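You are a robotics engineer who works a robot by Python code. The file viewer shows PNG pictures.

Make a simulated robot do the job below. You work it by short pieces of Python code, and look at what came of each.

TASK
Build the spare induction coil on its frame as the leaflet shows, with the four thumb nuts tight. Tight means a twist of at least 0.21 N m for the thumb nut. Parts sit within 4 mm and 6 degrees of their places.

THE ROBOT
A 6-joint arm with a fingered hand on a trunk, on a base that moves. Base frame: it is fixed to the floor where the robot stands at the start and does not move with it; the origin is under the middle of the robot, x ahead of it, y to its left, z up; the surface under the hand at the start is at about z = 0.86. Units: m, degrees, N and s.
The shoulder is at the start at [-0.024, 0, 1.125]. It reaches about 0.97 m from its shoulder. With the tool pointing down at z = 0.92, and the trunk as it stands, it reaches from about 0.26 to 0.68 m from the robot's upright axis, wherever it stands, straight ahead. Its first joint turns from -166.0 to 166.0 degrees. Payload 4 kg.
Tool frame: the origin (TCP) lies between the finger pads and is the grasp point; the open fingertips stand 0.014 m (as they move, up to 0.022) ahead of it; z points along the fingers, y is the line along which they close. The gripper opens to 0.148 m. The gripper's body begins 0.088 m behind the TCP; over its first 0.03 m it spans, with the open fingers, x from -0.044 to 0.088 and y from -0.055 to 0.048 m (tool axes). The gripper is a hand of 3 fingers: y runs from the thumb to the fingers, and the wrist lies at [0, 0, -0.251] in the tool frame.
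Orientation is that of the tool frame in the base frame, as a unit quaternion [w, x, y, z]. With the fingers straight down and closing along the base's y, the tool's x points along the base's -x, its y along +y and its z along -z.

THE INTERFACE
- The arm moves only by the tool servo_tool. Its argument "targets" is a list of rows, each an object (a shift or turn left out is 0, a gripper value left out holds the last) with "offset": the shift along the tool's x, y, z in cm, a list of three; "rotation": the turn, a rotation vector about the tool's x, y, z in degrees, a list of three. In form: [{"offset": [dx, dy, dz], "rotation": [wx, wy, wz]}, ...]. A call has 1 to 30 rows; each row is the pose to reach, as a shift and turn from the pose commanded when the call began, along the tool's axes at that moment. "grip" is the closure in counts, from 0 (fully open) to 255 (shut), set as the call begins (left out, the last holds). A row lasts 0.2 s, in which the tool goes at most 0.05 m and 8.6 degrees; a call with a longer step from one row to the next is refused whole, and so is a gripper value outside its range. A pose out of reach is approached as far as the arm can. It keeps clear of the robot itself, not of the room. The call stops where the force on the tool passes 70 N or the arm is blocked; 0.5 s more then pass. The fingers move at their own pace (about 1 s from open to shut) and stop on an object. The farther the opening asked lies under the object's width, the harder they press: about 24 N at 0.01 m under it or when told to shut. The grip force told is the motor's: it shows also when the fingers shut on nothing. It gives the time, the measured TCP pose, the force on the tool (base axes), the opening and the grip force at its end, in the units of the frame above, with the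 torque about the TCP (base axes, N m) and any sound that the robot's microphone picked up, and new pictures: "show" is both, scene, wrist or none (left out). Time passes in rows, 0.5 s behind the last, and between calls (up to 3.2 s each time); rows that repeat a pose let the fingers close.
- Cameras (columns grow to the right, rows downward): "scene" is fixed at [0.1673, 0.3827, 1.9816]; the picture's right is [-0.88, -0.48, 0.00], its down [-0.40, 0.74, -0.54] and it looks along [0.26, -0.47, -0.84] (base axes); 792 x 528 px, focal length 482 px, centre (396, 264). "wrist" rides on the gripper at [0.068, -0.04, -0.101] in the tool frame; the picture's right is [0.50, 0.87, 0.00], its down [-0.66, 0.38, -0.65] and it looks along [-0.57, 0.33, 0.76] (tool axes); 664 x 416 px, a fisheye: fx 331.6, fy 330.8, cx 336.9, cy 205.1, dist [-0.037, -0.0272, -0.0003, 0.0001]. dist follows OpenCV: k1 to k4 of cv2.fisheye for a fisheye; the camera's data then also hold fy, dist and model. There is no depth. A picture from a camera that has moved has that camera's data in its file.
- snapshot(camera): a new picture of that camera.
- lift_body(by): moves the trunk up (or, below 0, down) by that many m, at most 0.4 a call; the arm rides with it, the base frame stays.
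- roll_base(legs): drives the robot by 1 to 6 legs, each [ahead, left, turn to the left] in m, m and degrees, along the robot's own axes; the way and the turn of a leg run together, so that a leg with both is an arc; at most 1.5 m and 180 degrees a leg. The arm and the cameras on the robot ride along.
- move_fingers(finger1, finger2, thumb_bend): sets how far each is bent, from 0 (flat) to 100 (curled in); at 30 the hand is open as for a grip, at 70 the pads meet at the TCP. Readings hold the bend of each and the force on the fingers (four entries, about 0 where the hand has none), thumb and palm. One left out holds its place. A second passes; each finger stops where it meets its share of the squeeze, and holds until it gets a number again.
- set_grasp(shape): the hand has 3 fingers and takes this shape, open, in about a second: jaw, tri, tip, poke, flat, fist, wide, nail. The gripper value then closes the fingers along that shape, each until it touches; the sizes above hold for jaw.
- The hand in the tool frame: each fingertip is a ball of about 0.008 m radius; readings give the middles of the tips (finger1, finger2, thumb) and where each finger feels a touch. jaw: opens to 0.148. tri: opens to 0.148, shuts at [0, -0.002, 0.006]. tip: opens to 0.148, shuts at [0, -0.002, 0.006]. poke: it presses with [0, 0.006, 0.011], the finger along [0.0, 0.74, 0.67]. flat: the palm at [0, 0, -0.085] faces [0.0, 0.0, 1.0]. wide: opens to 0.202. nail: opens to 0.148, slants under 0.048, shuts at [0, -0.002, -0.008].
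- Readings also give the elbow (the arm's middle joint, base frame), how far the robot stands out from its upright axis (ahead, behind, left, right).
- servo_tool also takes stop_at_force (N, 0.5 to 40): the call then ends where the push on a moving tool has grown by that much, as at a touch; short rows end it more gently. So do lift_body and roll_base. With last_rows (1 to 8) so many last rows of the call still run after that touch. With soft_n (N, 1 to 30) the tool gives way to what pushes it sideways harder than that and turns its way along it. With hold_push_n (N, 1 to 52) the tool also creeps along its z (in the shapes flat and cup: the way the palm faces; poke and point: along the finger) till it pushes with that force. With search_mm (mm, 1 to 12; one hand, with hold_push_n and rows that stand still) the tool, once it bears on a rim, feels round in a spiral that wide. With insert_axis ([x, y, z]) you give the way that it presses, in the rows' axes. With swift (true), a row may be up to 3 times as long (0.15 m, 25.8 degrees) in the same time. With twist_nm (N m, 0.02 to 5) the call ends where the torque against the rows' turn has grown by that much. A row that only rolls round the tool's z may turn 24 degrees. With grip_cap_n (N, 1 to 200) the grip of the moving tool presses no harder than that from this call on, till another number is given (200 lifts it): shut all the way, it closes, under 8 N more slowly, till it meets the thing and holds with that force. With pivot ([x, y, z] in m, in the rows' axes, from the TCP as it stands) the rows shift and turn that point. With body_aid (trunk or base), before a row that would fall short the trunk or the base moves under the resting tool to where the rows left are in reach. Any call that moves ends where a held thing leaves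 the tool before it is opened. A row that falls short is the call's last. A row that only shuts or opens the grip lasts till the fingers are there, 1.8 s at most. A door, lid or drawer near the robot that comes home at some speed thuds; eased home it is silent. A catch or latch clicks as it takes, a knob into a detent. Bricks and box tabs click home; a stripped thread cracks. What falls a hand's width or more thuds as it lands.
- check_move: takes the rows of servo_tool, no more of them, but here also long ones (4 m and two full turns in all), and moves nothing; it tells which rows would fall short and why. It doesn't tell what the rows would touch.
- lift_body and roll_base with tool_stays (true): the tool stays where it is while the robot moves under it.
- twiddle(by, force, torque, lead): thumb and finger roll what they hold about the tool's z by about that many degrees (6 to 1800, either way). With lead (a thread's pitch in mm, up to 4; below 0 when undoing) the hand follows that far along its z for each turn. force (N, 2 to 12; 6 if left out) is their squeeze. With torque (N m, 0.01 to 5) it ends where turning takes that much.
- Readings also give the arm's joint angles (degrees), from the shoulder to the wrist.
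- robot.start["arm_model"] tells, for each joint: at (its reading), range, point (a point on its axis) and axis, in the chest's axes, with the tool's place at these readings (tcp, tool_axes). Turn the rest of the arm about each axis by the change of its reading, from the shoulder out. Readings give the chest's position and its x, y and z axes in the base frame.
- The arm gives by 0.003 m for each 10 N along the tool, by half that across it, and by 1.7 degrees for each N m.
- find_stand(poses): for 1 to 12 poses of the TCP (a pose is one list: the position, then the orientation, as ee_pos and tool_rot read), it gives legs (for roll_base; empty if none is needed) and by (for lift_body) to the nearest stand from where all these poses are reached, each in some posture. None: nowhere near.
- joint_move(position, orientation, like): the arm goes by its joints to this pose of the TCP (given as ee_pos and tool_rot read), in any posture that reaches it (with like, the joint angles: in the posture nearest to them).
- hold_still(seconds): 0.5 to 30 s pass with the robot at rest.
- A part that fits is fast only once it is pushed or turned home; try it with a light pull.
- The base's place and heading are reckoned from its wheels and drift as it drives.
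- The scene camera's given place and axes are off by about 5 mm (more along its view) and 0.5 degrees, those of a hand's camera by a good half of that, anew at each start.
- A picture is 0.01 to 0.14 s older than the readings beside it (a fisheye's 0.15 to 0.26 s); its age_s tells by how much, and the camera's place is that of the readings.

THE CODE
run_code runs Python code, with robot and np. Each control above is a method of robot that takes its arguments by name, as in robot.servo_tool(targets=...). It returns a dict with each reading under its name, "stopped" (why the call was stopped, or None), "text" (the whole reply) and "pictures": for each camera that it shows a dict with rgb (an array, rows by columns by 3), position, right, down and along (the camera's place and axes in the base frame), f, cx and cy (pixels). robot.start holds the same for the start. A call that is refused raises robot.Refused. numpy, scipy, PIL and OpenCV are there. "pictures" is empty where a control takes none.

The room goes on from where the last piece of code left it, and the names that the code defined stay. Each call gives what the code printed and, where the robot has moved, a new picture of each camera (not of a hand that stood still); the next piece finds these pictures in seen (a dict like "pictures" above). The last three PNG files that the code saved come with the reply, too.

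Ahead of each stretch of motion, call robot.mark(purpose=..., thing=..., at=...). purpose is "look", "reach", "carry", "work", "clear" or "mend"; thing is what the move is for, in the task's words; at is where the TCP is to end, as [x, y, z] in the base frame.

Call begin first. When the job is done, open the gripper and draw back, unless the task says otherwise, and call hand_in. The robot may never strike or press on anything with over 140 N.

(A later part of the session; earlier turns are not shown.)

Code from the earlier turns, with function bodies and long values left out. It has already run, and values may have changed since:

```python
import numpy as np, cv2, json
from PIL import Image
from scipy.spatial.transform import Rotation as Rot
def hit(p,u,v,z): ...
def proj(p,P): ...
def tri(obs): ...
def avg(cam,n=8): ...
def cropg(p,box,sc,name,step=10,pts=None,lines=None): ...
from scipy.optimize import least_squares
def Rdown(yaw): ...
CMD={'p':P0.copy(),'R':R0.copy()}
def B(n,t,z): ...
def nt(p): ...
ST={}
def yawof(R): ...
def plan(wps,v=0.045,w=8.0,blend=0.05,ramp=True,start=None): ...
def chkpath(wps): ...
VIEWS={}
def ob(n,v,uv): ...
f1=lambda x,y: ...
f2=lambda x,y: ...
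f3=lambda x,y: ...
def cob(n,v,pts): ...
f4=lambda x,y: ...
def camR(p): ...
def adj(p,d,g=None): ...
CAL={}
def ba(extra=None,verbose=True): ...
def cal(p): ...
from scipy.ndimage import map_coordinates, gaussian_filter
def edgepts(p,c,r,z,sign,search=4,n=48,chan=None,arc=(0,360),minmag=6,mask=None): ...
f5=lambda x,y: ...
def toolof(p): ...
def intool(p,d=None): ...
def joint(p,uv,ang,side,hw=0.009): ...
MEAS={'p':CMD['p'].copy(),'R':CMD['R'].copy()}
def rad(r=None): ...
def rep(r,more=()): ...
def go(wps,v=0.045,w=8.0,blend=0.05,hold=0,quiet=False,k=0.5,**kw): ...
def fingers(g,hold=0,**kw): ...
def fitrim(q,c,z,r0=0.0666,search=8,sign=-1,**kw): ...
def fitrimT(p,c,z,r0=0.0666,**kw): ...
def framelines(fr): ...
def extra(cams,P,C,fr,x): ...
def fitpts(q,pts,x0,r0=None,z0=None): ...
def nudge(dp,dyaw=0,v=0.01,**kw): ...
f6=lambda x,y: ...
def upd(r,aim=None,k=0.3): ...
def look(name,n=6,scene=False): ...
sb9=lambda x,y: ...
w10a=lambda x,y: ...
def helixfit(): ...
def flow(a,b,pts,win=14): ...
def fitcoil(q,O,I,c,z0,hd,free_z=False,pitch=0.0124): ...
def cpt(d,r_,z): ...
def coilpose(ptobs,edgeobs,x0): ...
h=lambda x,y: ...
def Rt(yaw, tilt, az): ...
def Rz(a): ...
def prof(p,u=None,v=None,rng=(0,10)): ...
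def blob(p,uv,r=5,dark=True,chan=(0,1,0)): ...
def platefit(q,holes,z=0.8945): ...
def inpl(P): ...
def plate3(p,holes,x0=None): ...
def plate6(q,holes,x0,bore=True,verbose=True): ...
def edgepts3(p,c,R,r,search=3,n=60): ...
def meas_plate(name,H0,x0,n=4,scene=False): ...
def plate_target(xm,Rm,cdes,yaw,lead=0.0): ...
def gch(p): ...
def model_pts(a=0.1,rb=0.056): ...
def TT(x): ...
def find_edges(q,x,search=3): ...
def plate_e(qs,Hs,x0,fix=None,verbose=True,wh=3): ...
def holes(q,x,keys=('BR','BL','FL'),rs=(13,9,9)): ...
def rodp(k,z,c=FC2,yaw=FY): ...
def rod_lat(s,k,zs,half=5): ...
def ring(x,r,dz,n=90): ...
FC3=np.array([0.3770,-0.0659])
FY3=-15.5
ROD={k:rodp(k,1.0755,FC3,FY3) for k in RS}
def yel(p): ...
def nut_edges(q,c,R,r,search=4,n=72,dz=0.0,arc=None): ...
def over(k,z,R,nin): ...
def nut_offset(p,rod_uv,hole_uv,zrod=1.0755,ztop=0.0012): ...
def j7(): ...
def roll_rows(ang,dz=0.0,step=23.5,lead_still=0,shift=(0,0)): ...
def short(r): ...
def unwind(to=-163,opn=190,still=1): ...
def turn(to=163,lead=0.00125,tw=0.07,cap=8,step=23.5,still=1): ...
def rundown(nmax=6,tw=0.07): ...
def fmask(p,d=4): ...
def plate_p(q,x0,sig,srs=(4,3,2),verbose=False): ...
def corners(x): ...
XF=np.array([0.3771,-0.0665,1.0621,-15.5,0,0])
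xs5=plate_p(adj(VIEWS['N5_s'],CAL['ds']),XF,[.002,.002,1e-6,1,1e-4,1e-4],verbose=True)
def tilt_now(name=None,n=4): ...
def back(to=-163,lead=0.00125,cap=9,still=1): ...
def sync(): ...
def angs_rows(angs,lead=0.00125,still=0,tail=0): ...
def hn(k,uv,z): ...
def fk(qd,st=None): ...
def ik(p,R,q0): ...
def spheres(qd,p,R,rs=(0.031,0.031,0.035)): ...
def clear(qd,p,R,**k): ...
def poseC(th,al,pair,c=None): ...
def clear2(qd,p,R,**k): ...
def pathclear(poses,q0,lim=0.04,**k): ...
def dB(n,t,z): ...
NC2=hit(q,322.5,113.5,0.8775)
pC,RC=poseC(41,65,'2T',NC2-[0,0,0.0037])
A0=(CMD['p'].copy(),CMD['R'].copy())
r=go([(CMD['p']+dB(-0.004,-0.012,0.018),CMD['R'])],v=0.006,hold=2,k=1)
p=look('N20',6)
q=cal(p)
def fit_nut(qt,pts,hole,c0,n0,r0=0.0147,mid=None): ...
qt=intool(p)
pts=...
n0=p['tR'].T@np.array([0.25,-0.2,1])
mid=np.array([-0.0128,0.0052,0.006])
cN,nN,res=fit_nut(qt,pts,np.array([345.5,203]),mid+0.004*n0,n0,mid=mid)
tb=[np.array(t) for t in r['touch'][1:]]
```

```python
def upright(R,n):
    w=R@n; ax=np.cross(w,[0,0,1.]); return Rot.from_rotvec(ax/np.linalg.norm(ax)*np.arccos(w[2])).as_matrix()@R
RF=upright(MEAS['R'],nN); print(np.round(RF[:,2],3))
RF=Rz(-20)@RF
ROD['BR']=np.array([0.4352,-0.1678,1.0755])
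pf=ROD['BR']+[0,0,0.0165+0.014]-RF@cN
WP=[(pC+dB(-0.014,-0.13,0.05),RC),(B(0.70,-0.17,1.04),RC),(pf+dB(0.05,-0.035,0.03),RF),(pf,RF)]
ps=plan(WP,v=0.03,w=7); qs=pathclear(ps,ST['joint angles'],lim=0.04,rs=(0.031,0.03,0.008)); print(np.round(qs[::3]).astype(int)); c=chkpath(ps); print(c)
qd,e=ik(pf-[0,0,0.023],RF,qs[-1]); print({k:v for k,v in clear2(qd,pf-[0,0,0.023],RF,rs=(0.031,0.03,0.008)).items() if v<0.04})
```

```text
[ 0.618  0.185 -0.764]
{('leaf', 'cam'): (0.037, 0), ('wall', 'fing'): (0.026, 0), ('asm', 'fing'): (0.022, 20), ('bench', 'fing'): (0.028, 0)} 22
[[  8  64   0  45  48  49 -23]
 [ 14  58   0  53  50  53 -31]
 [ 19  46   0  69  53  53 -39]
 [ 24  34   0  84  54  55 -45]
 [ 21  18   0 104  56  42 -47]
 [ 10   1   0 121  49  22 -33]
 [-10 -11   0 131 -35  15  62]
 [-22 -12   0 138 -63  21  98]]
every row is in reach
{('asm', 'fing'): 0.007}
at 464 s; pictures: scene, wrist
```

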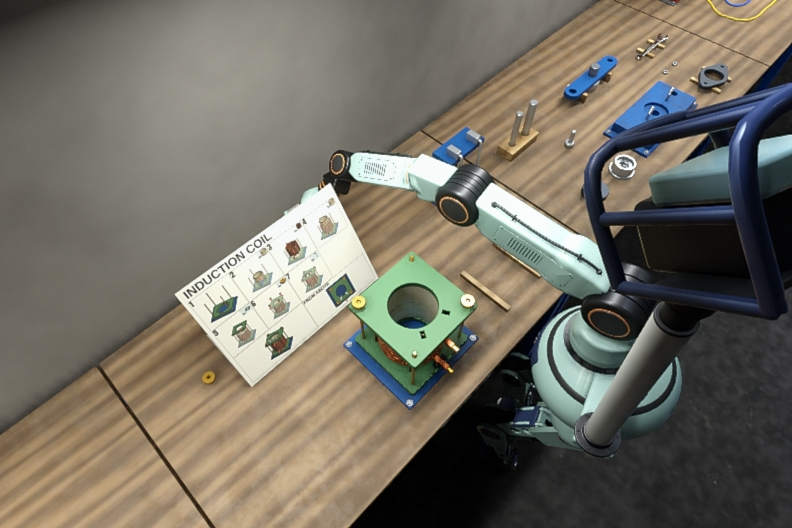

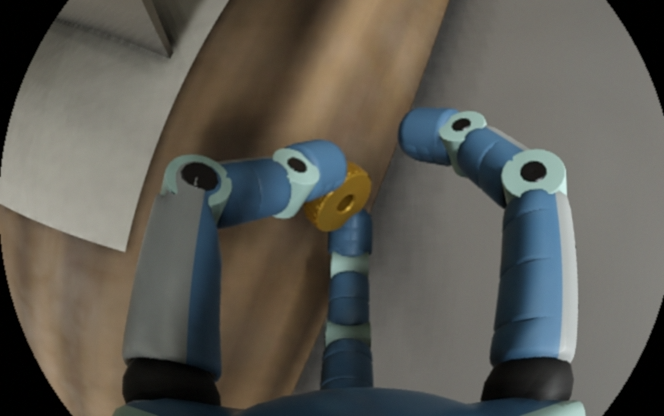

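```python
RF=Rz(45)@upright(MEAS['R'],nN); pf=ROD['BR']+[0,0,0.0165+0.014]-RF@cN
WP=[(pC+dB(-0.014,-0.13,0.05),RC),(B(0.70,-0.16,1.05),RC),(pf+dB(0.04,-0.03,0.03),RF),(pf,RF)]
ps=plan(WP,v=0.03,w=7); qs=pathclear(ps,ST['joint angles'],lim=0.05,rs=(0.031,0.03,0.008)); print(np.round(qs[::3]).astype(int)); c=chkpath(ps); print(c)
qd,e=ik(pf-[0,0,0.023],RF,qs[-1]); print({k:v for k,v in clear2(qd,pf-[0,0,0.023],RF,rs=(0.031,0.03,0.008)).items() if v<0.05})
st_ok=min(min(v for k,v in clear2(q_,*pp).items() if k[0]=='stand') for q_,pp in zip(qs,ps)); print(st_ok)
if c.startswith('every') and st_ok>0.035 and qs[:,5].min()>25:
    r=go(WP,v=0.03,w=7,hold=2,k=1); print(r['fingertips'])
    p=look('N21',6,True); q=cal(p)
    cropg(q,(240,100,400,270),6,'a.png',step=10,pts=[ROD['BR'],ROD['BR']-[0,0,0.0135]]+[p['tp']+p['tR']@(cN-d*nN) for d in (0,0.0165)])
    s=adj(VIEWS['N21_s'],CAL['ds']); cropg(s,(390,225,440,275),18,'b.png',step=10,pts=[ROD['BR'],ROD['BR']-[0,0,0.0135]]+[p['tp']+p['tR']@(cN-d*nN) for d in (0,0.0165)])
```

```text
{('wall', 'palm'): (0.041, 0), ('leaf', 'cam'): (0.036, 0), ('leaf', 'fing'): (0.042, 0), ('wall', 'fing'): (0.026, 0), ('asm', 'fing'): (0.027, 21), ('bench', 'fing'): (0.028, 0)} 22
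[[  8  64   0  45  48  49 -23]
 [ 14  58   0  53  50  53 -31]
 [ 19  46   0  69  53  53 -39]
 [ 23  34   0  83  54  55 -44]
 [ 24  23   0  96  55  56 -58]
 [ 22  12   0 108  54  57 -75]
 [ 18   1   0 117  52  58 -88]
 [ 12  -4   0 128  56  51 -92]]
every row is in reach
{('asm', 'fing'): 0.005}
0.056
t=468.5 stop: None read [0.421, -0.1673, 1.1067] cam [ 0.4213 -0.1663  1.1069] yaw 137.15 z [ 0.3023  0.5673 -0.766 ] F [0.8, -0.1, -0.2] T [0.02, -0.02, 0.03] w 0.0217 ff 9.0 fingers [0.0, 9.1, 0.0, 0.0, 9.1, 0.0] rad [0.0313 0.0318 0.0078] q [12.1, -3.8, 0.0, 127.4, 54.9, 51.3, -91.6]
   mean force : [-0.24, 0.08, -0.9]
   touch : [None, [-0.0216, 0.0144, 0.0096], [-0.0043, -0.0049, 0.002]]
[[0.0273, 0.0153, 0.006], [-0.0257, 0.0187, 0.0111], [0.0008, -0.0078, 0.0008]]
at 469 s; pictures: scene, wrist, a.png, b.png
```

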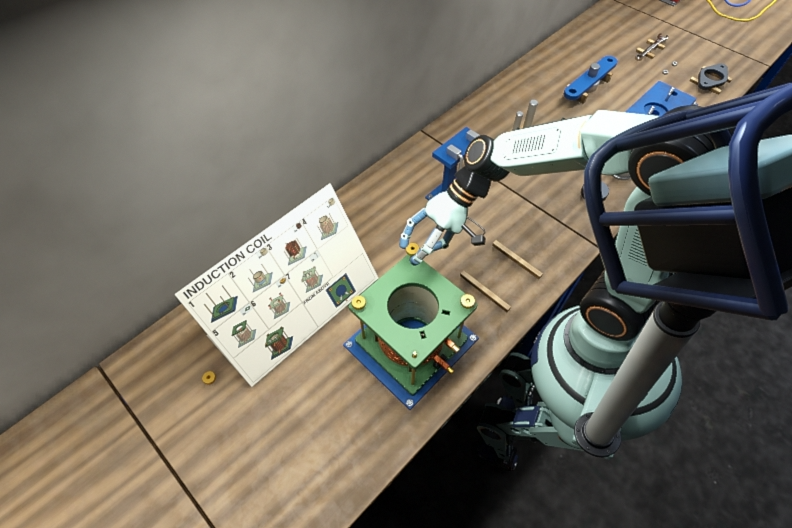

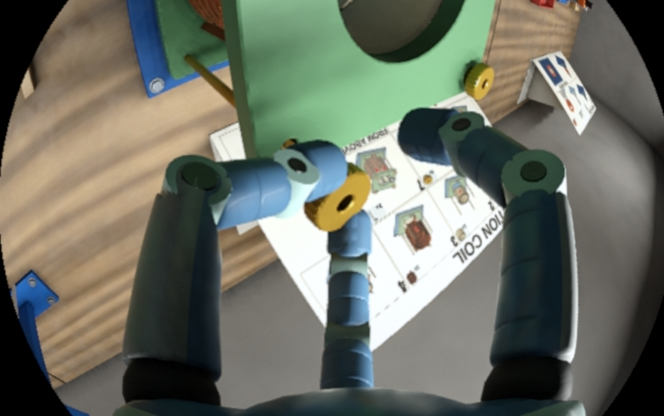

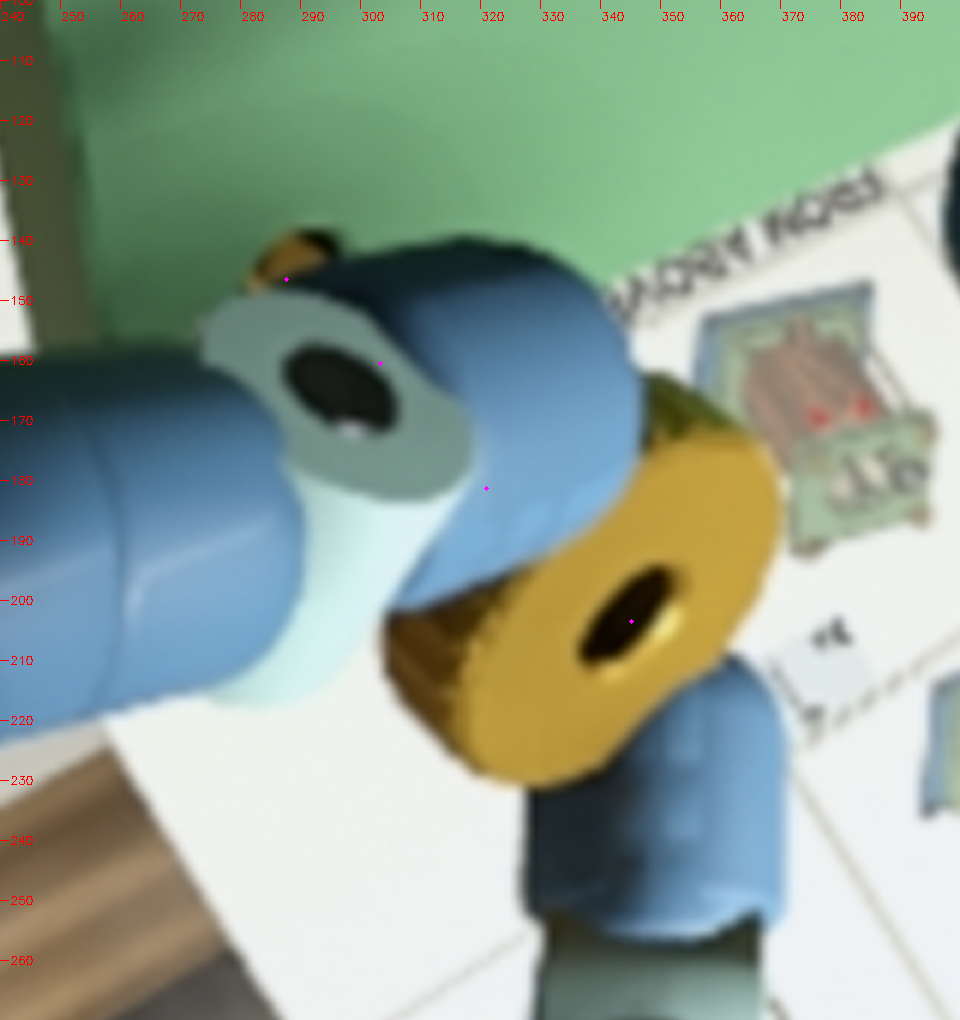

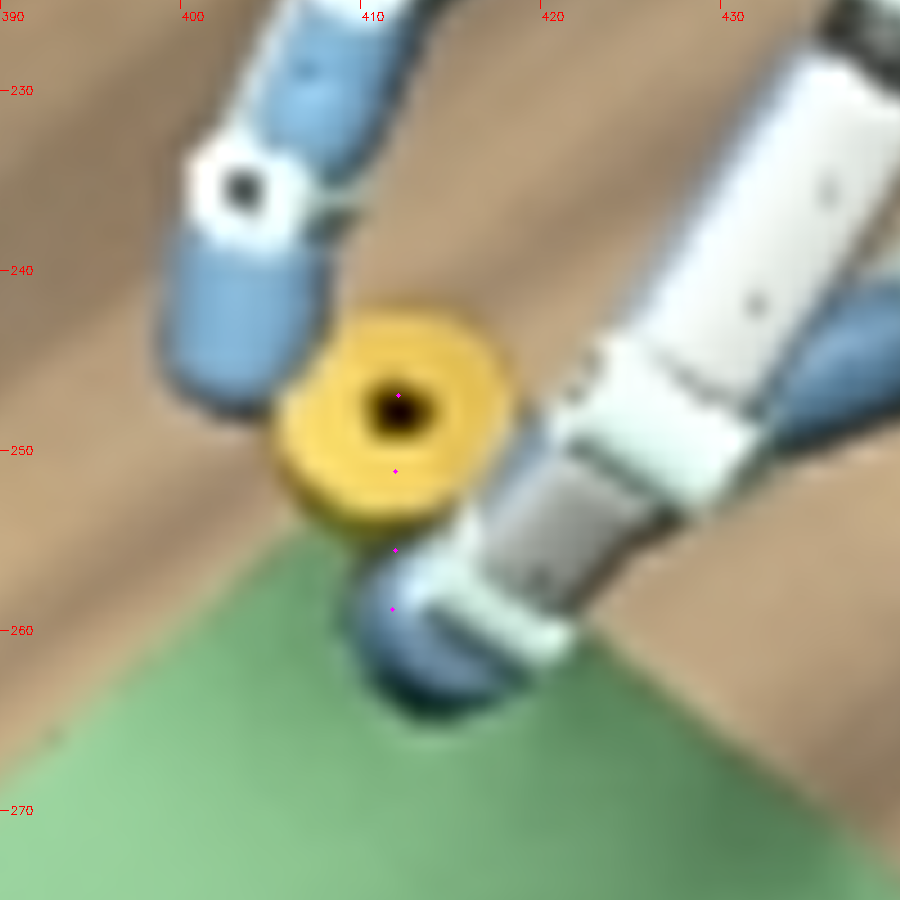

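```python
s1=adj(VIEWS['N21_s'],CAL['ds']); s0=adj(VIEWS['N17_s'],CAL['ds'])
hn_=blob(s1,(412.2,247.8),r=4,chan=(1,1,0)); print(hn_)
Pn,res=tri([(s1,*hn_),(q,345.5,203)]); print('nut tri',np.round(Pn,4),res,'fit',np.round(p['tp']+p['tR']@cN,4))
# the same check on the two nuts that already sit on their rods
for k in ('FR','BL'):
    uv=proj(s0,ROD[k]+[0,0,0.003]); print(k,np.round(uv,2),blob(s0,uv,r=11,dark=False,chan=(1,0,-1.0)))
a=cropg(s0,(401,247,423,269),22,None,step=2,pts=[ROD['BR'],ROD['BR']-[0,0,0.0135]])
b=cropg(q,(170,40,310,180),484/140,None,step=20,pts=[np.r_[ROD['BR'][:2],z] for z in np.arange(0.88,1.076,0.015)])
Image.fromarray(np.hstack([a[:483,:483],b[:483,:483]])).resize((1932,966),Image.BICUBIC).save('a.png')
def rod_lat2(s,P0,zs,half=5):
    g=gaussian_filter(s['rgb'].astype(float)[...,2],0.4); out=[]
    for z in zs:
        P=np.r_[P0[:2],z]; u=proj(s,P); tt=proj(s,P+[0,0,0.001])-u; tt/=np.linalg.norm(tt); nn=np.array([-tt[1],tt[0]]); nn*=np.sign(nn[0])
        ss=np.arange(-half,half+.01,0.1); U=u+ss[:,None]*nn; gr=np.gradient(map_coordinates(g,[U[:,1],U[:,0]],order=3,prefilter=False),ss)
        def pk(gr):
            i=gr.argmax(); w=np.clip(gr-0.6*gr[i],0,None); w[np.abs(ss-ss[i])>1.5]=0; return w@ss/w.sum()
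        o=(pk(-gr)+pk(gr))/2; d=hit(s,*(u+o*nn),z)-P; v=P-s['position']; v=v[:2]/np.linalg.norm(v[:2]); l=np.array([-v[1],v[0]]); out.append(d[:2]@l)
    return np.round(np.array(out)*1e3,2),np.round(l,2)
print(rod_lat2(q,ROD['BR'],np.arange(0.92,0.985,0.008),8))
x=plate_p(q,XF,[.002,.002,.002,1,1,1],srs=(6,4,2.5),verbose=True); print(x)
```

```text
(np.float64(412.14), np.float64(247.89))
nut tri [ 0.4358 -0.1682  1.1065] [array([-0.1, -0.4]), array([ 0.1, -2.2])] fit [ 0.4362 -0.1691  1.1071]
FR [468.43 300.16] (np.float64(468.86), np.float64(297.31))
BL [358.75 301.2 ] (np.float64(357.97), np.float64(301.65))
(array([-0.56, -0.54, -0.46, -0.51, -0.51, -0.5 , -0.55, -0.54, -0.55]), array([-0.28,  0.96]))
{'B': (13, -0.06), 'L': (10, -0.13), 'O': (29, -0.08), 'R': (10, -0.11)}
[  0.3779  -0.066    1.0622 -15.0484  -0.3604   0.0523]
at 469 s; pictures: a.png
```

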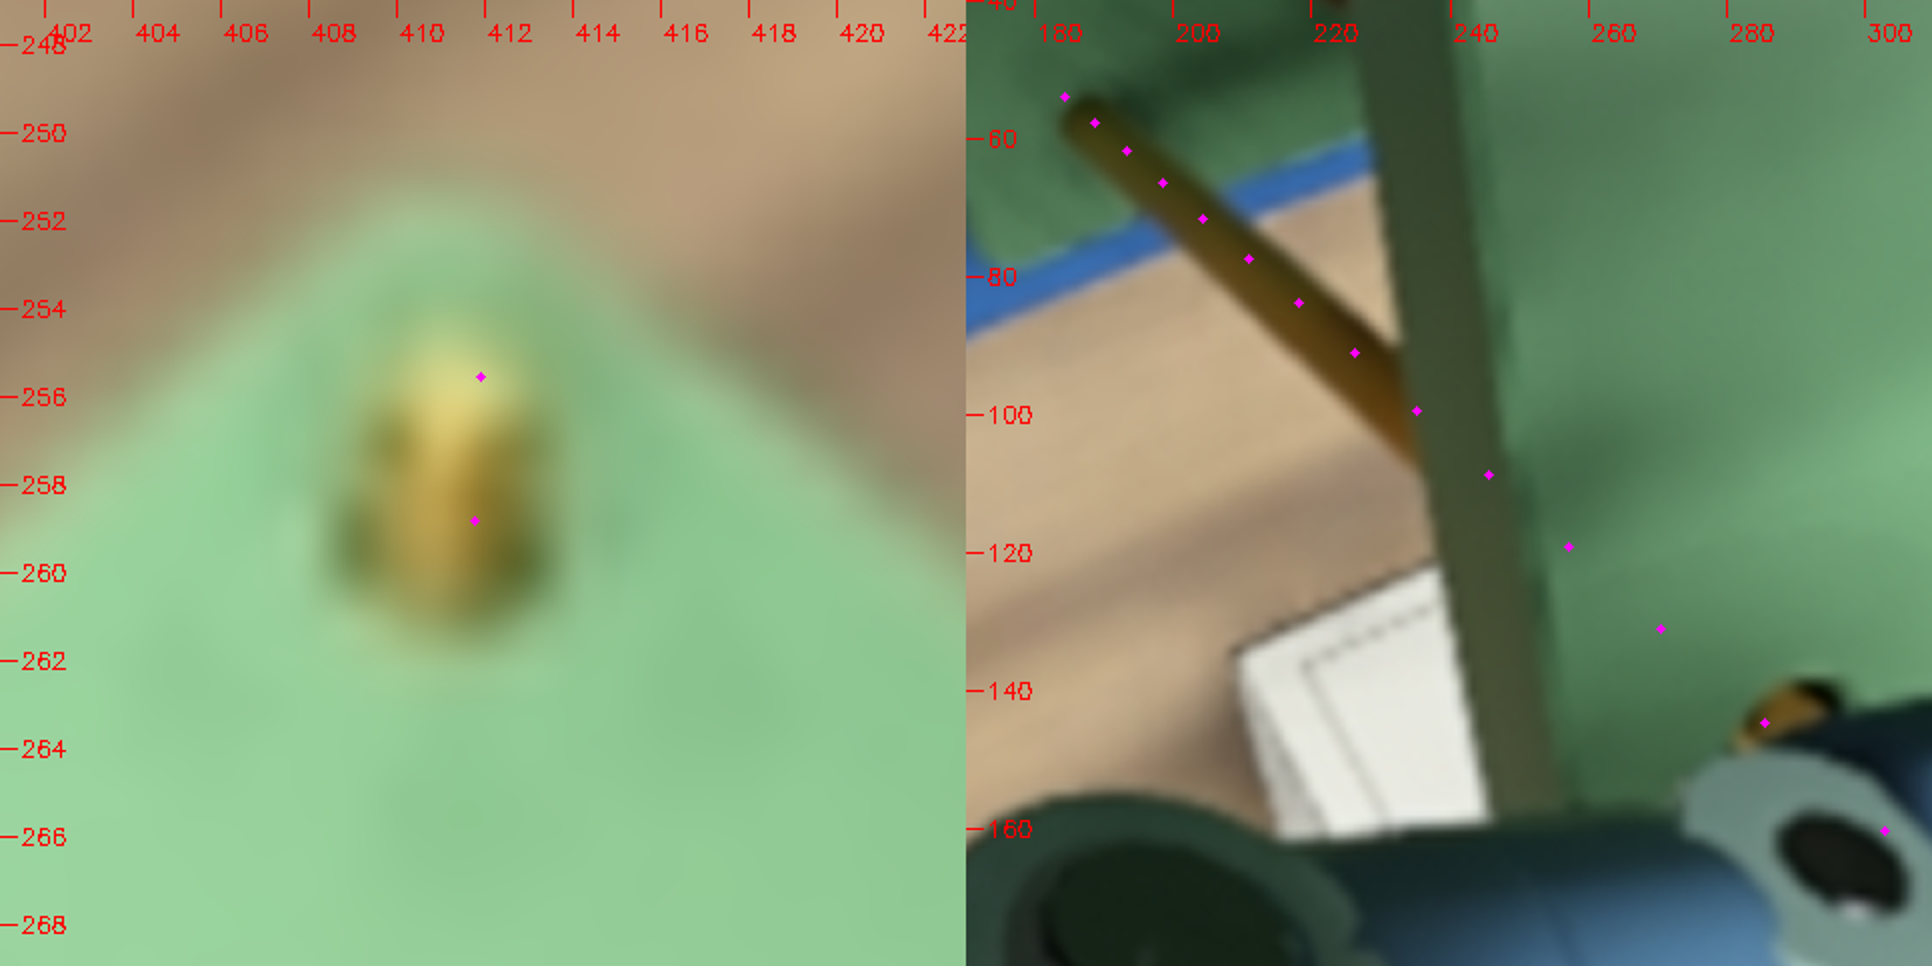

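```python
t2=CMD['p']+[0.0006,0.0010,0]
r=go([(t2-[0,0,0.010],CMD['R']),(t2-[0,0,0.026],CMD['R'])],v=0.003,k=0,stop_at_force=2.5,blend=0.004); print(r['fingertips'])
p=look('N22',4,True); q=cal(p); print('nut top',np.round(p['tp']+p['tR']@cN,4))
cropg(q,(240,100,400,270),6,'a.png',step=10,pts=[ROD['BR'],ROD['BR']-[0,0,0.0135]]+[p['tp']+p['tR']@(cN-d*nN) for d in (0,0.0165)])
s=adj(VIEWS['N22_s'],CAL['ds']); cropg(s,(390,225,440,275),18,'b.png',step=10,pts=[ROD['BR'],ROD['BR']-[0,0,0.0135]]+[p['tp']+p['tR']@(cN-d*nN) for d in (0,0.0165)])
```

```text
t=471.1 stop: stopped in row 10: the force on the tool changed by as much as was asked; the commanded pose now lies on the row's line, as far along as the tool got read [0.4209, -0.1638, 1.0834] cam [ 0.4207 -0.1648  1.0834] yaw 137.22 z [ 0.3023  0.5673 -0.766 ] F [0.1, 0.6, 0.0] T [0.01, 0.0, -0.02] w 0.0213 ff 10.2 fingers [0.0, 9.2, 0.0, 0.0, 9.8, 0.1] rad [0.0313 0.0318 0.0078] q [11.8, -1.3, 0.0, 129.2, 57.9, 48.8, -96.0]
   touch : [None, [-0.0218, 0.0163, 0.0107], [-0.0041, -0.0048, 0.0017]]
   stopped in row 10 : the force on the tool changed by as much as was asked; the commanded pose now lies on the row's line, as far along as the tool got
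[[0.0273, 0.0153, 0.006], [-0.0257, 0.0187, 0.0111], [0.0008, -0.0078, 0.0008]]
nut top [ 0.4357 -0.1675  1.0836]
at 471 s; pictures: scene, wrist, a.png, b.png
```

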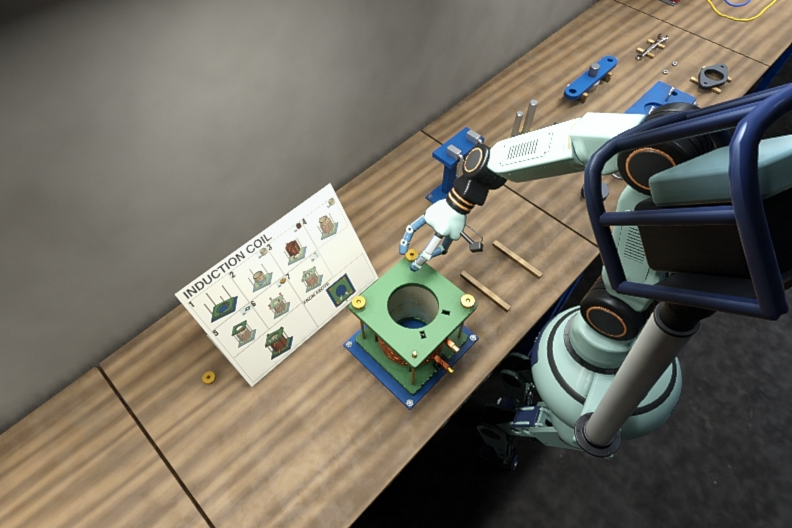

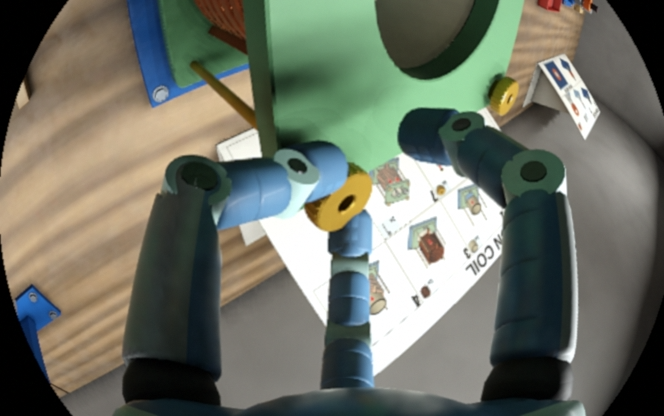

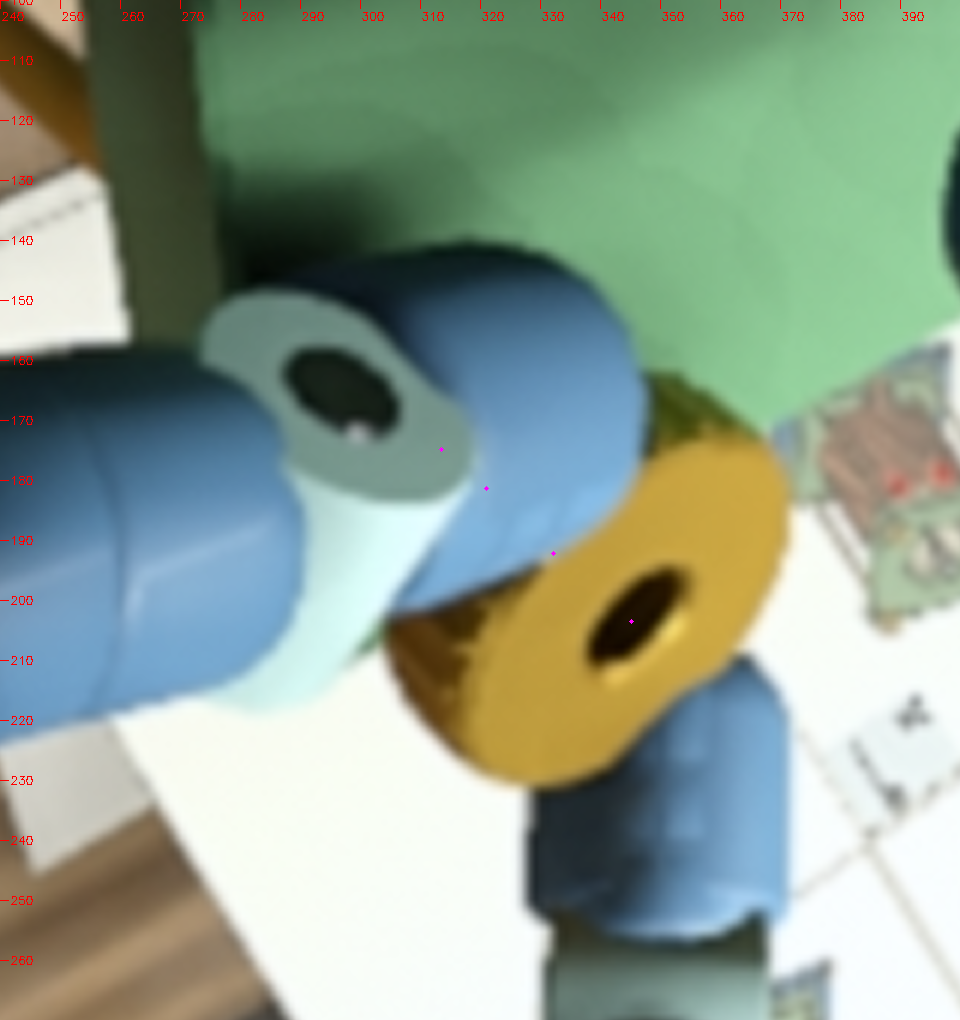

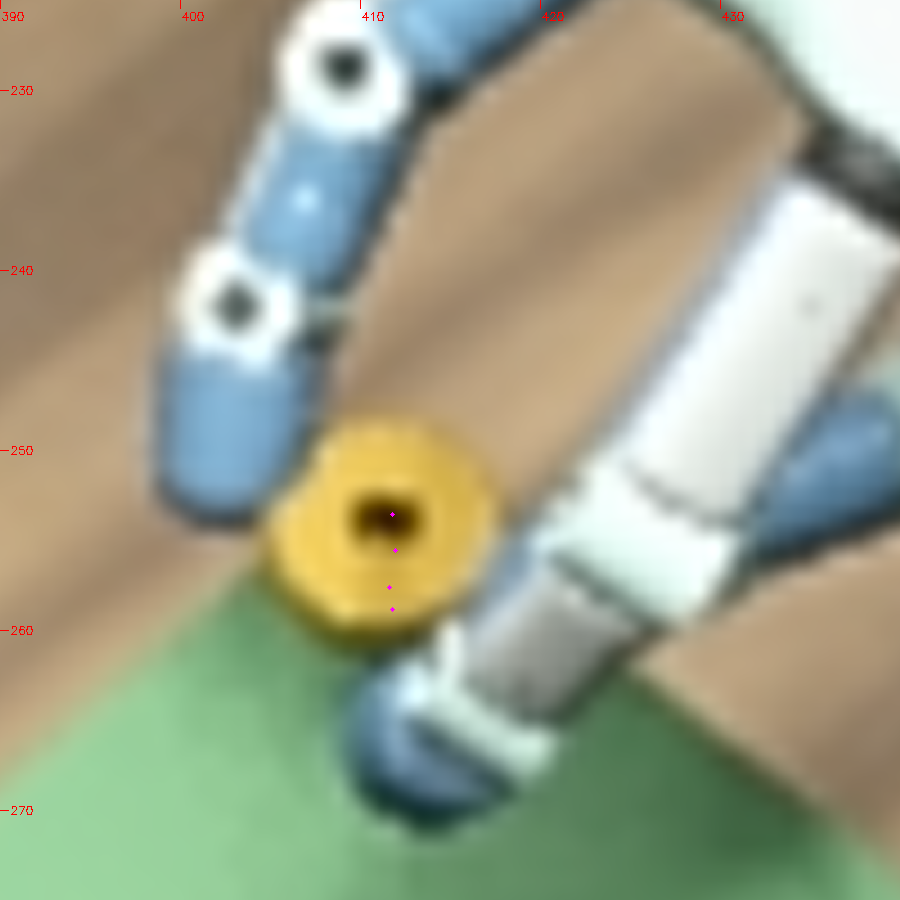

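```python
def inplate(P): return np.r_[Rz(-FY3)[:2,:2]@(np.array(P)[:2]-FC3),P[2]]
for r_ in (0.008,0.02,0.035): print(np.round(inplate(CMD['p']+CMD['R']@np.array([0,-r_,0.006 if r_>0.01 else 0.001])),4))
nb=np.array([0.4355,-0.1677,1.0836]); RU=Rdown(262)
pU=np.r_[nb[:2],1.0852]
WP=[(CMD['p']+[0.004,0,0.028],CMD['R']),(pU+[0,0,0.026],Rdown(200)),(pU+[0,0,0.016],RU),(pU,RU)]
ps=plan(WP,v=0.015,w=8.4,blend=0.01); qs=pathclear(ps,ST['joint angles'],lim=0.03); print(np.round(qs[::3]).astype(int),np.round(qs[-1])); print(chkpath(ps))
print([round(min(np.hypot(max(np.linalg.norm((p_+R_@t)[:2]-nb[:2])-0.015,0),max((p_+R_@t)[2]-nb[2],0))-0.008 for t in 0.034*np.array([[.866,.5,.18],[-.866,.5,.18],[0,-1,.18]])),4) for p_,R_ in ps])
```

```text
[ 0.0649 -0.0881  1.0778]
[ 0.0599 -0.0926  1.0666]
[ 0.0528 -0.1021  1.0575]
{('asm', 'fing'): (0.011, 0)} 21
[[  12   -2    0  128   57   49  -94]
 [   9   -2    0  121   44   54  -91]
 [   2    1    0  112   25   58  -92]
 [  -6    3    0  107    8   62  -96]
 [ -11    4    0  106   -2   63 -109]
 [ -11    5    0  106   -2   62 -133]
 [ -11    5    0  106   -2   61 -158]] [ -10.    6.    0.  108.   -2.   59. -161.]
every row is in reach
[np.float64(0.0012), np.float64(0.0097), np.float64(0.0085), np.float64(0.0079), np.float64(0.0079), np.float64(0.0085), np.float64(0.0097), np.float64(0.0115), np.float64(0.0136), np.float64(0.016), np.float64(0.0186), np.float64(0.0203), np.float64(0.0195), np.float64(0.0186), np.float64(0.0176), np.float64(0.0168), np.float64(0.016), np.float64(0.0152), np.float64(0.0143), np.float64(0.0111), np.float64(0.011)]
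at 471 s; pictures: scene, wrist
```

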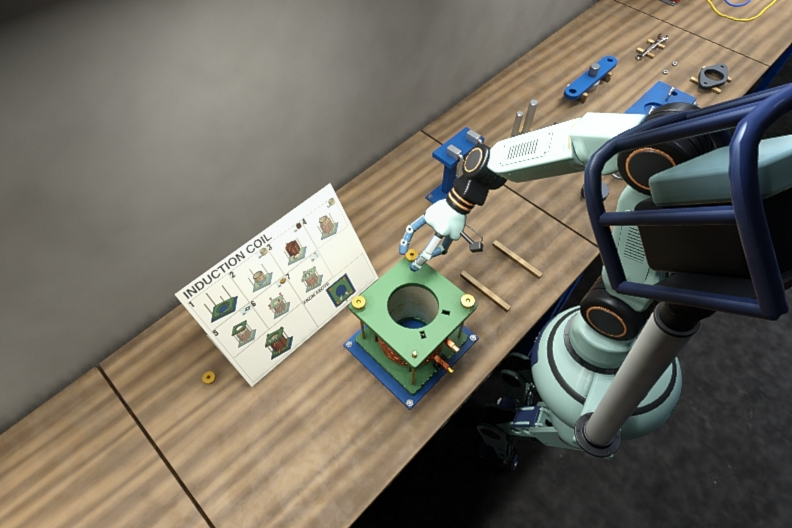

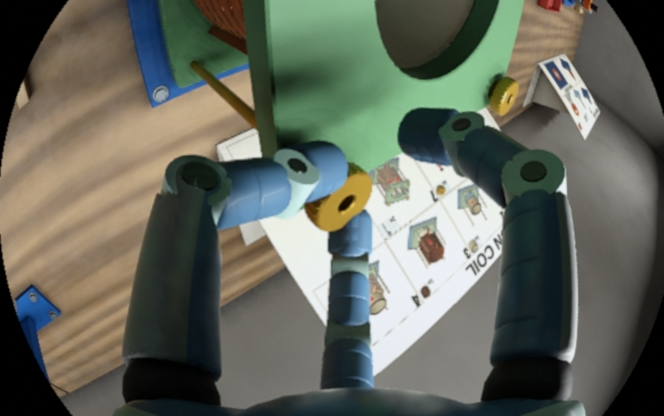

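```python
robot.mark(purpose='reach',thing='thumb nut',at=pU.round(4).tolist())
sync(); A0=(CMD['p'].copy(),CMD['R'].copy())
r=upd(robot.move_fingers(finger2=46),A0,0); rep(r); print(r['fingertips'])
if r['finger forces'][1]<1:
    r=go([(CMD['p']+[-0.008,-0.001,0.002],CMD['R']),(CMD['p']+[-0.007,-0.001,0.03],CMD['R'])],v=0.01,blend=0.004,k=1)
    p=look('N23',3,True); q=cal(p)
```

```text
t=472.4 stop: None read [0.4201, -0.1667, 1.0826] cam [ 0.4202 -0.1669  1.0828] yaw 137.18 z [ 0.301   0.5675 -0.7664] F [-0.7, -0.8, 1.4] T [-0.03, 0.03, 0.01] w 0.025 ff 0.1 fingers [0.1, 0.1, 0.1, 0.1, 0.0, 0.0] rad [0.0313 0.0507 0.0131] q [11.9, -1.3, 0.0, 129.0, 57.8, 48.9, -95.9]
   mean force : [-1.43, -0.25, 2.31]
[[0.0273, 0.0153, 0.006], [-0.0438, 0.0255, 0.0071], [0.0002, -0.0131, 0.0058]]
t=474.7 stop: None read [0.4129, -0.1657, 1.1138] cam [ 0.413  -0.1654  1.1131] yaw 137.21 z [ 0.3019  0.5674 -0.7661] F [-0.5, -0.4, 0.4] T [-0.03, 0.03, 0.0] w 0.0251 ff 0.1 fingers [0.0, 0.1, 0.0, 0.0, 0.1, 0.0] rad [0.0313 0.0517 0.0131] q [12.3, -5.3, 0.0, 127.9, 54.2, 52.0, -90.7]
at 475 s; pictures: scene, wrist
```

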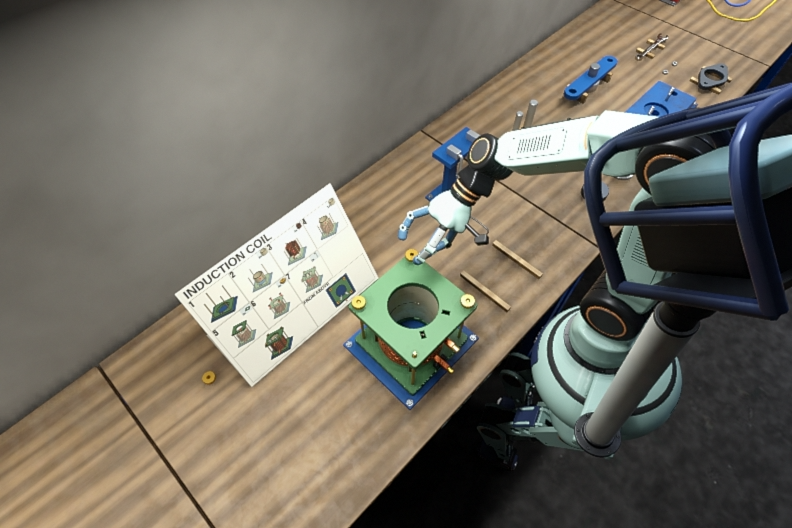

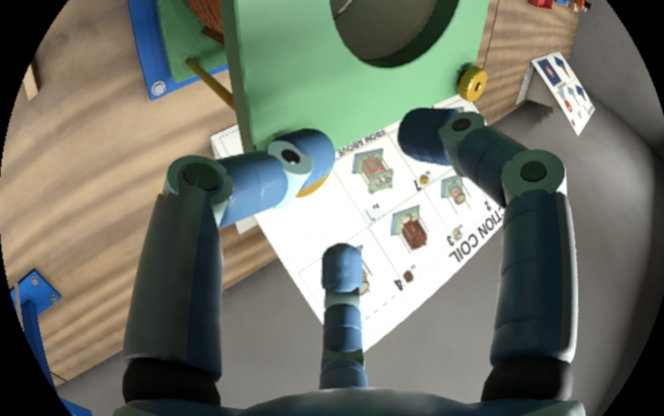

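```python
WP=[(pU+[0,0,0.028],Rdown(195)),(pU+[0,0,0.02],RU),(pU,RU)]
r=go(WP,v=0.015,w=8.4,blend=0.01,grip=172,hold=2,k=1); print(r['fingertips'])
p=look('N24',3,True); q=cal(p)
cropg(q,(280,100,410,220),7,'a.png',step=10,pts=[p['tp']+p['tR']@np.array([0.015*np.cos(a),0.015*np.sin(a),0.0015]) for a in np.linspace(0,6.28,40)]+[p['tp']+p['tR']@np.array([0,0,0.0015])])
```

```text
t=479.0 stop: None read [0.437, -0.1672, 1.0835] cam [ 0.4374 -0.1673  1.083 ] yaw 262.30 z [ 0.0023 -0.0021 -1.    ] F [-0.5, -0.8, 0.0] T [0.08, -0.02, 0.02] w 0.0465 ff 0.0 fingers [0.0, 0.0, 0.0, 0.0, 0.0, 0.1] rad [0.0309 0.0318 0.0317] q [-10.5, 5.9, 0.0, 107.9, -1.7, 58.7, -161.0]
   mean force : [0.39, -0.14, 0.26]
[[0.0267, 0.0156, 0.0057], [-0.0276, 0.0157, 0.0052], [0.0003, -0.0317, 0.0062]]
at 479 s; pictures: scene, wrist, a.png
```

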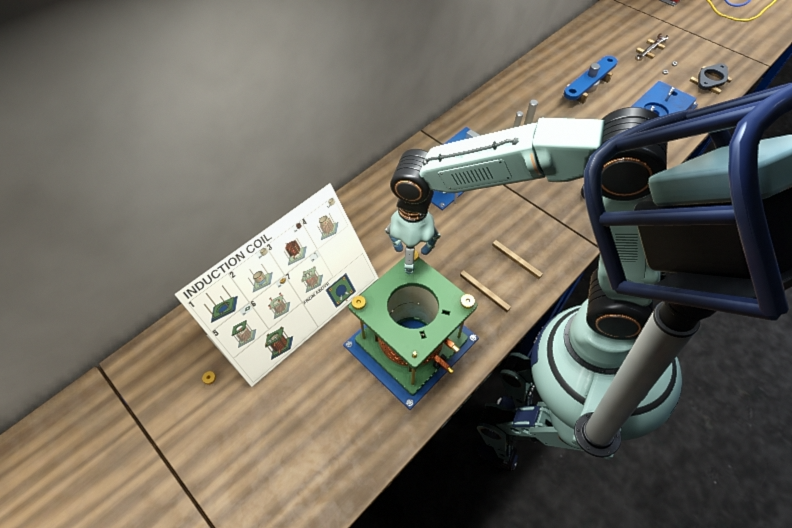

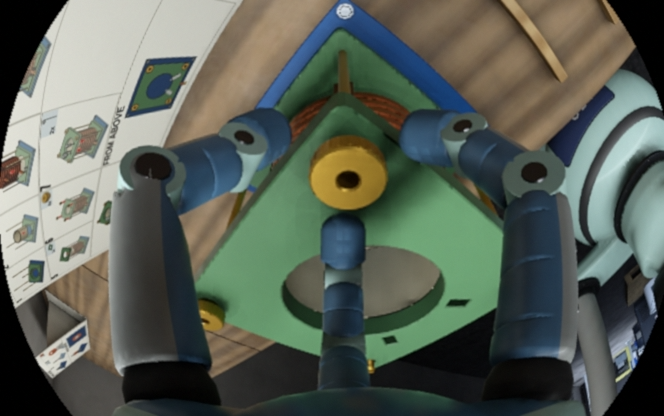

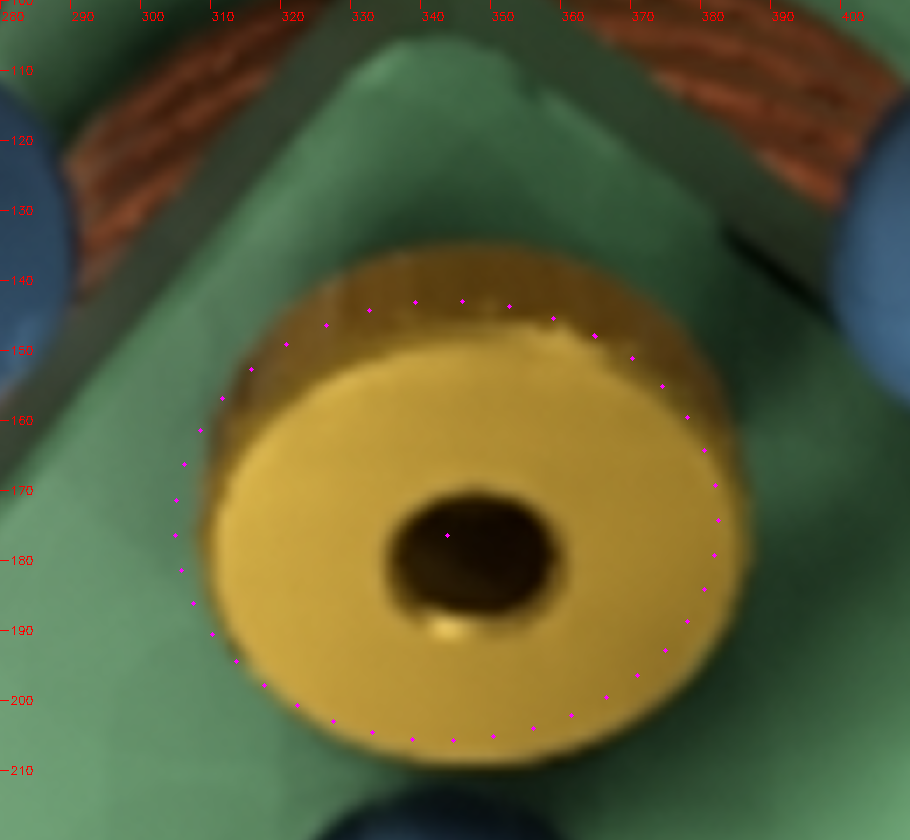

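```python
P=hit(q,347.8,180.3,1.0836); print(np.round(P,4))
tg=np.r_[P[:2],1.0848]; o=CMD['R'].T@(tg-MEAS['p'])*100
robot.mark(purpose='work',thing='thumb nut',at=[0.4355,-0.1675,1.080])
a=163-j7(); rows=[{'offset':o.tolist(),'rotation':[0,0,0]}]*4+[{'offset':(o+np.array(x_['offset'])).tolist(),'rotation':x_['rotation']} for x_ in roll_rows(a,0.00125*a/360)]
r=upd(robot.servo_tool(targets=rows,grip=255,grip_cap_n=8,twist_nm=0.07)); short(r)
if not r['stopped']: r=rundown(3)
p=look('N25',3,True); q=cal(p)
cropg(q,(280,100,410,220),7,'a.png',step=10,pts=[p['tp']+p['tR']@np.array([0,0,0.0015])])
```

```text
[ 0.436  -0.1677  1.0836]
t=483.5  [ 0.4356 -0.1684  1.0842] J7 163.1 F [-1.2, 3.3, -0.2] T [0.04, 0.0, 0.01] fing [6.7 8.8 7.4] touch z [0.0051, 0.0066, 0.0069]  []
t=487.5  [ 0.4365 -0.1695  1.0852] J7 -163.2 F [-0.4, -0.1, 0.7] T [0.0, 0.0, 0.01] fing [0. 0. 0.] touch z []  []
t=491.4  [ 0.435  -0.1692  1.084 ] J7 163.2 F [-0.7, 0.6, 0.6] T [0.06, -0.01, 0.02] fing [5.5 7.5 7.8] touch z [0.0054, 0.0056, 0.0062]  []
t=495.5  [ 0.4348 -0.1689  1.0854] J7 -163.2 F [-0.6, 0.3, 0.4] T [0.01, -0.02, 0.02] fing [0. 0. 0.] touch z []  []
t=499.6  [ 0.4346 -0.1691  1.0823] J7 163.0 F [1.2, 0.5, 1.7] T [0.03, -0.03, 0.03] fing [6.2 9.1 7.8] touch z [0.0054, 0.0052, 0.0059]  []
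t=503.7  [ 0.4347 -0.1685  1.083 ] J7 -163.0 F [0.1, 0.3, -0.4] T [0.0, 0.01, 0.0] fing [0.1 0.1 0. ] touch z []  []
t=507.5  [ 0.4364 -0.1694  1.082 ] J7 162.9 F [1.8, -1.4, -0.8] T [0.0, -0.04, 0.07] fing [6.4 8.5 8. ] touch z [0.0049, 0.0056, 0.0059]  []
at 508 s; pictures: scene, wrist, a.png
```

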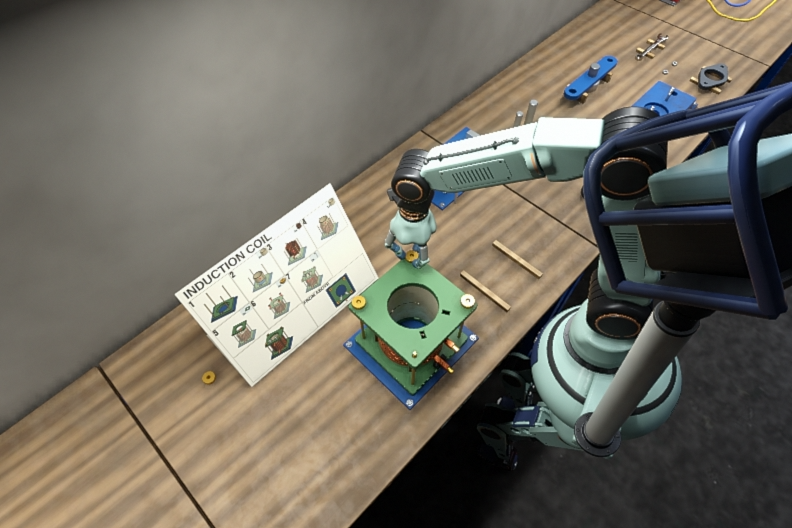

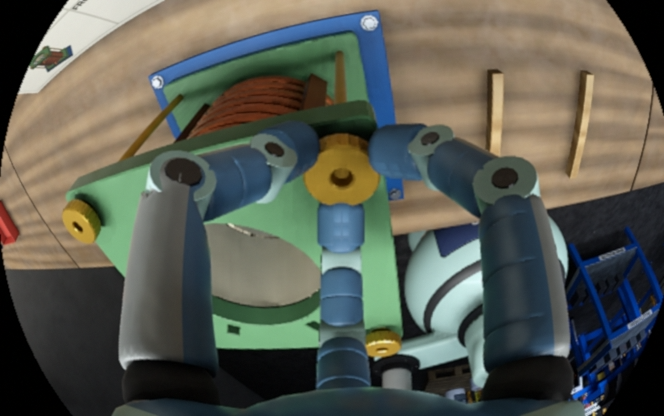

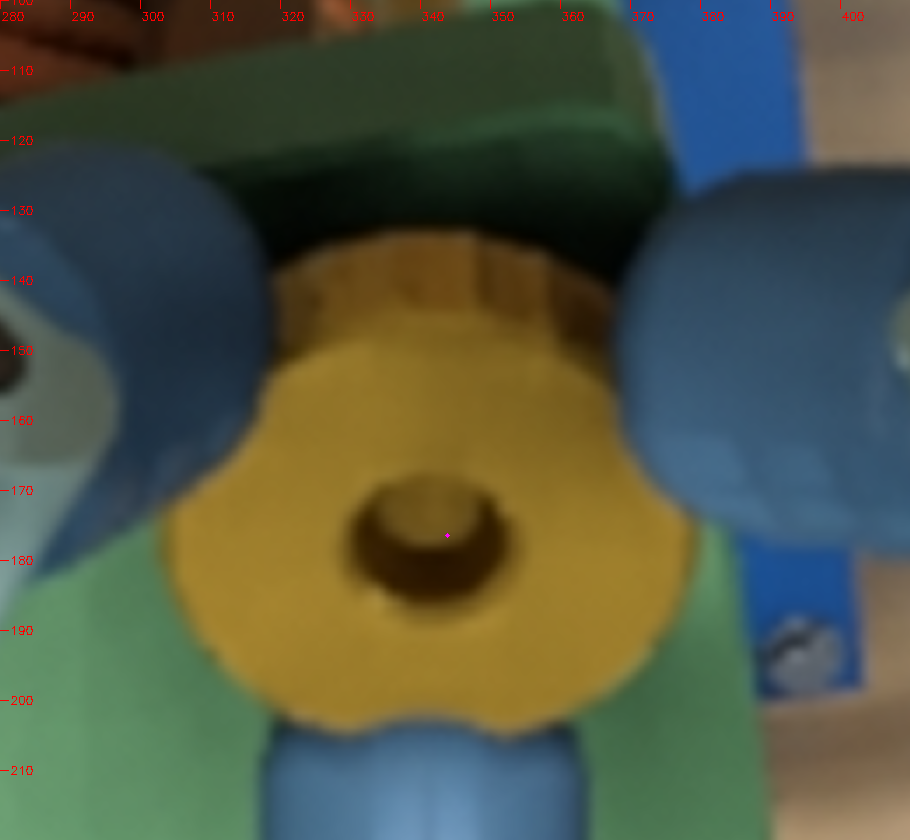

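```python
r=unwind(to=-168)
angs=list(np.cumsum([22]*9+[7]*19))
r=upd(robot.servo_tool(targets=angs_rows(angs,still=1,tail=1),grip=255,grip_cap_n=200,twist_nm=0.26)); short(r)
x=plate_p(adj(avg('scene',4),CAL['ds']),xs5,[.002,.002,.00001,.5,5,5]); print(x,corners(x))
```

```text
t=511.8  [ 0.4352 -0.1694  1.0815] J7 -168.1 F [0.3, -0.4, -0.1] T [0.01, 0.03, 0.03] fing [0.1 0.  0.1] touch z []  []
t=521.3 stopped in row 30: the torque grew by the amount asked; the commanded  [ 0.4372 -0.17    1.0789] J7 161.8 F [0.4, -1.0, 1.2] T [0.03, 0.06, 0.25] fing [20.9 26.7 18.1] touch z [0.005, 0.0057, 0.0047]  []
[  0.3782  -0.0645   1.0621 -15.451    0.6607   0.2512] {'FR': 1.063, 'FL': 1.0632, 'BL': 1.0612, 'BR': 1.061}
at 521 s; pictures: scene, wrist
```

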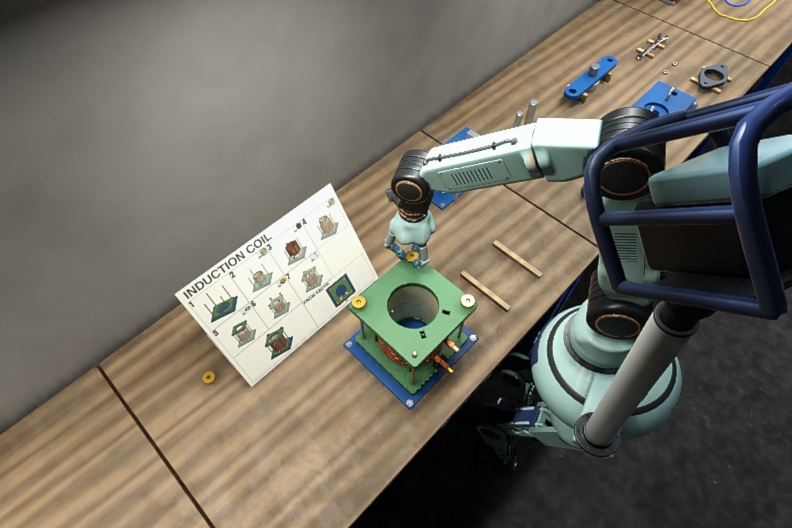

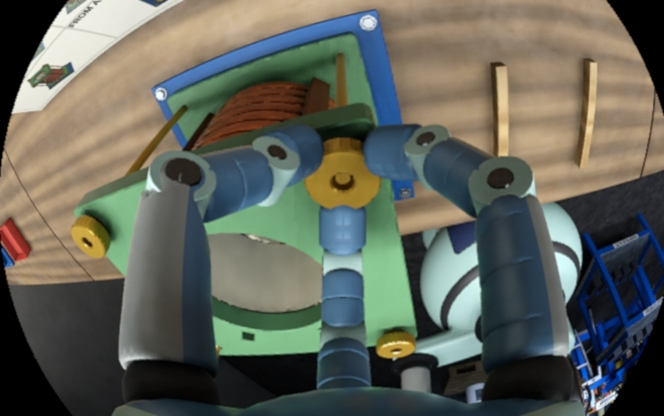

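```python
s=adj(avg('scene',8),CAL['ds']); cropg(s,(165,280,275,400),9,'a.png',step=10)
uv=blob(s,(208.5,377),r=4,chan=(1,1,0)); ND=hit(s,*uv,0.8775); print(uv,np.round(ND,4),np.round(nt(ND),4))
print('leaflet bottom left',np.round(nt(hit(s,251.3,385.3,0.862)),3))
for k,uvw in [('N12',(77,336)),('N13',(70,356)),('N16',(633,349))]:
    P,res=tri([(s,175,292),(cal(VIEWS[k]),*uvw)]); print(k,'top left',np.round(nt(P),3),res)
q=cal(VIEWS['N16']); print(np.round(proj(q,ND),1)); cropg(q,(560,90,660,200),8,'b.png',step=10,pts=[ND]+[ND+[0.015*np.cos(a),0.015*np.sin(a),0] for a in np.linspace(0,6.28,20)])
```

```text
(np.float64(208.02), np.float64(376.7)) [0.7548 0.2516 0.8775] [0.6562 0.4499 0.8775]
leaflet bottom left [0.573 0.389 0.862]
N12 top left [0.717 0.39  1.129] [array([0.3, 1. ]), array([-1.4,  0.1])]
N13 top left [0.72  0.39  1.127] [array([0.2, 0.7]), array([-1.,  0.])]
N16 top left [0.714 0.389 1.136] [array([-0. ,  0.1]), array([-0.1,  0.2])]
[598.7 159.3]
at 521 s; pictures: a.png, b.png
```

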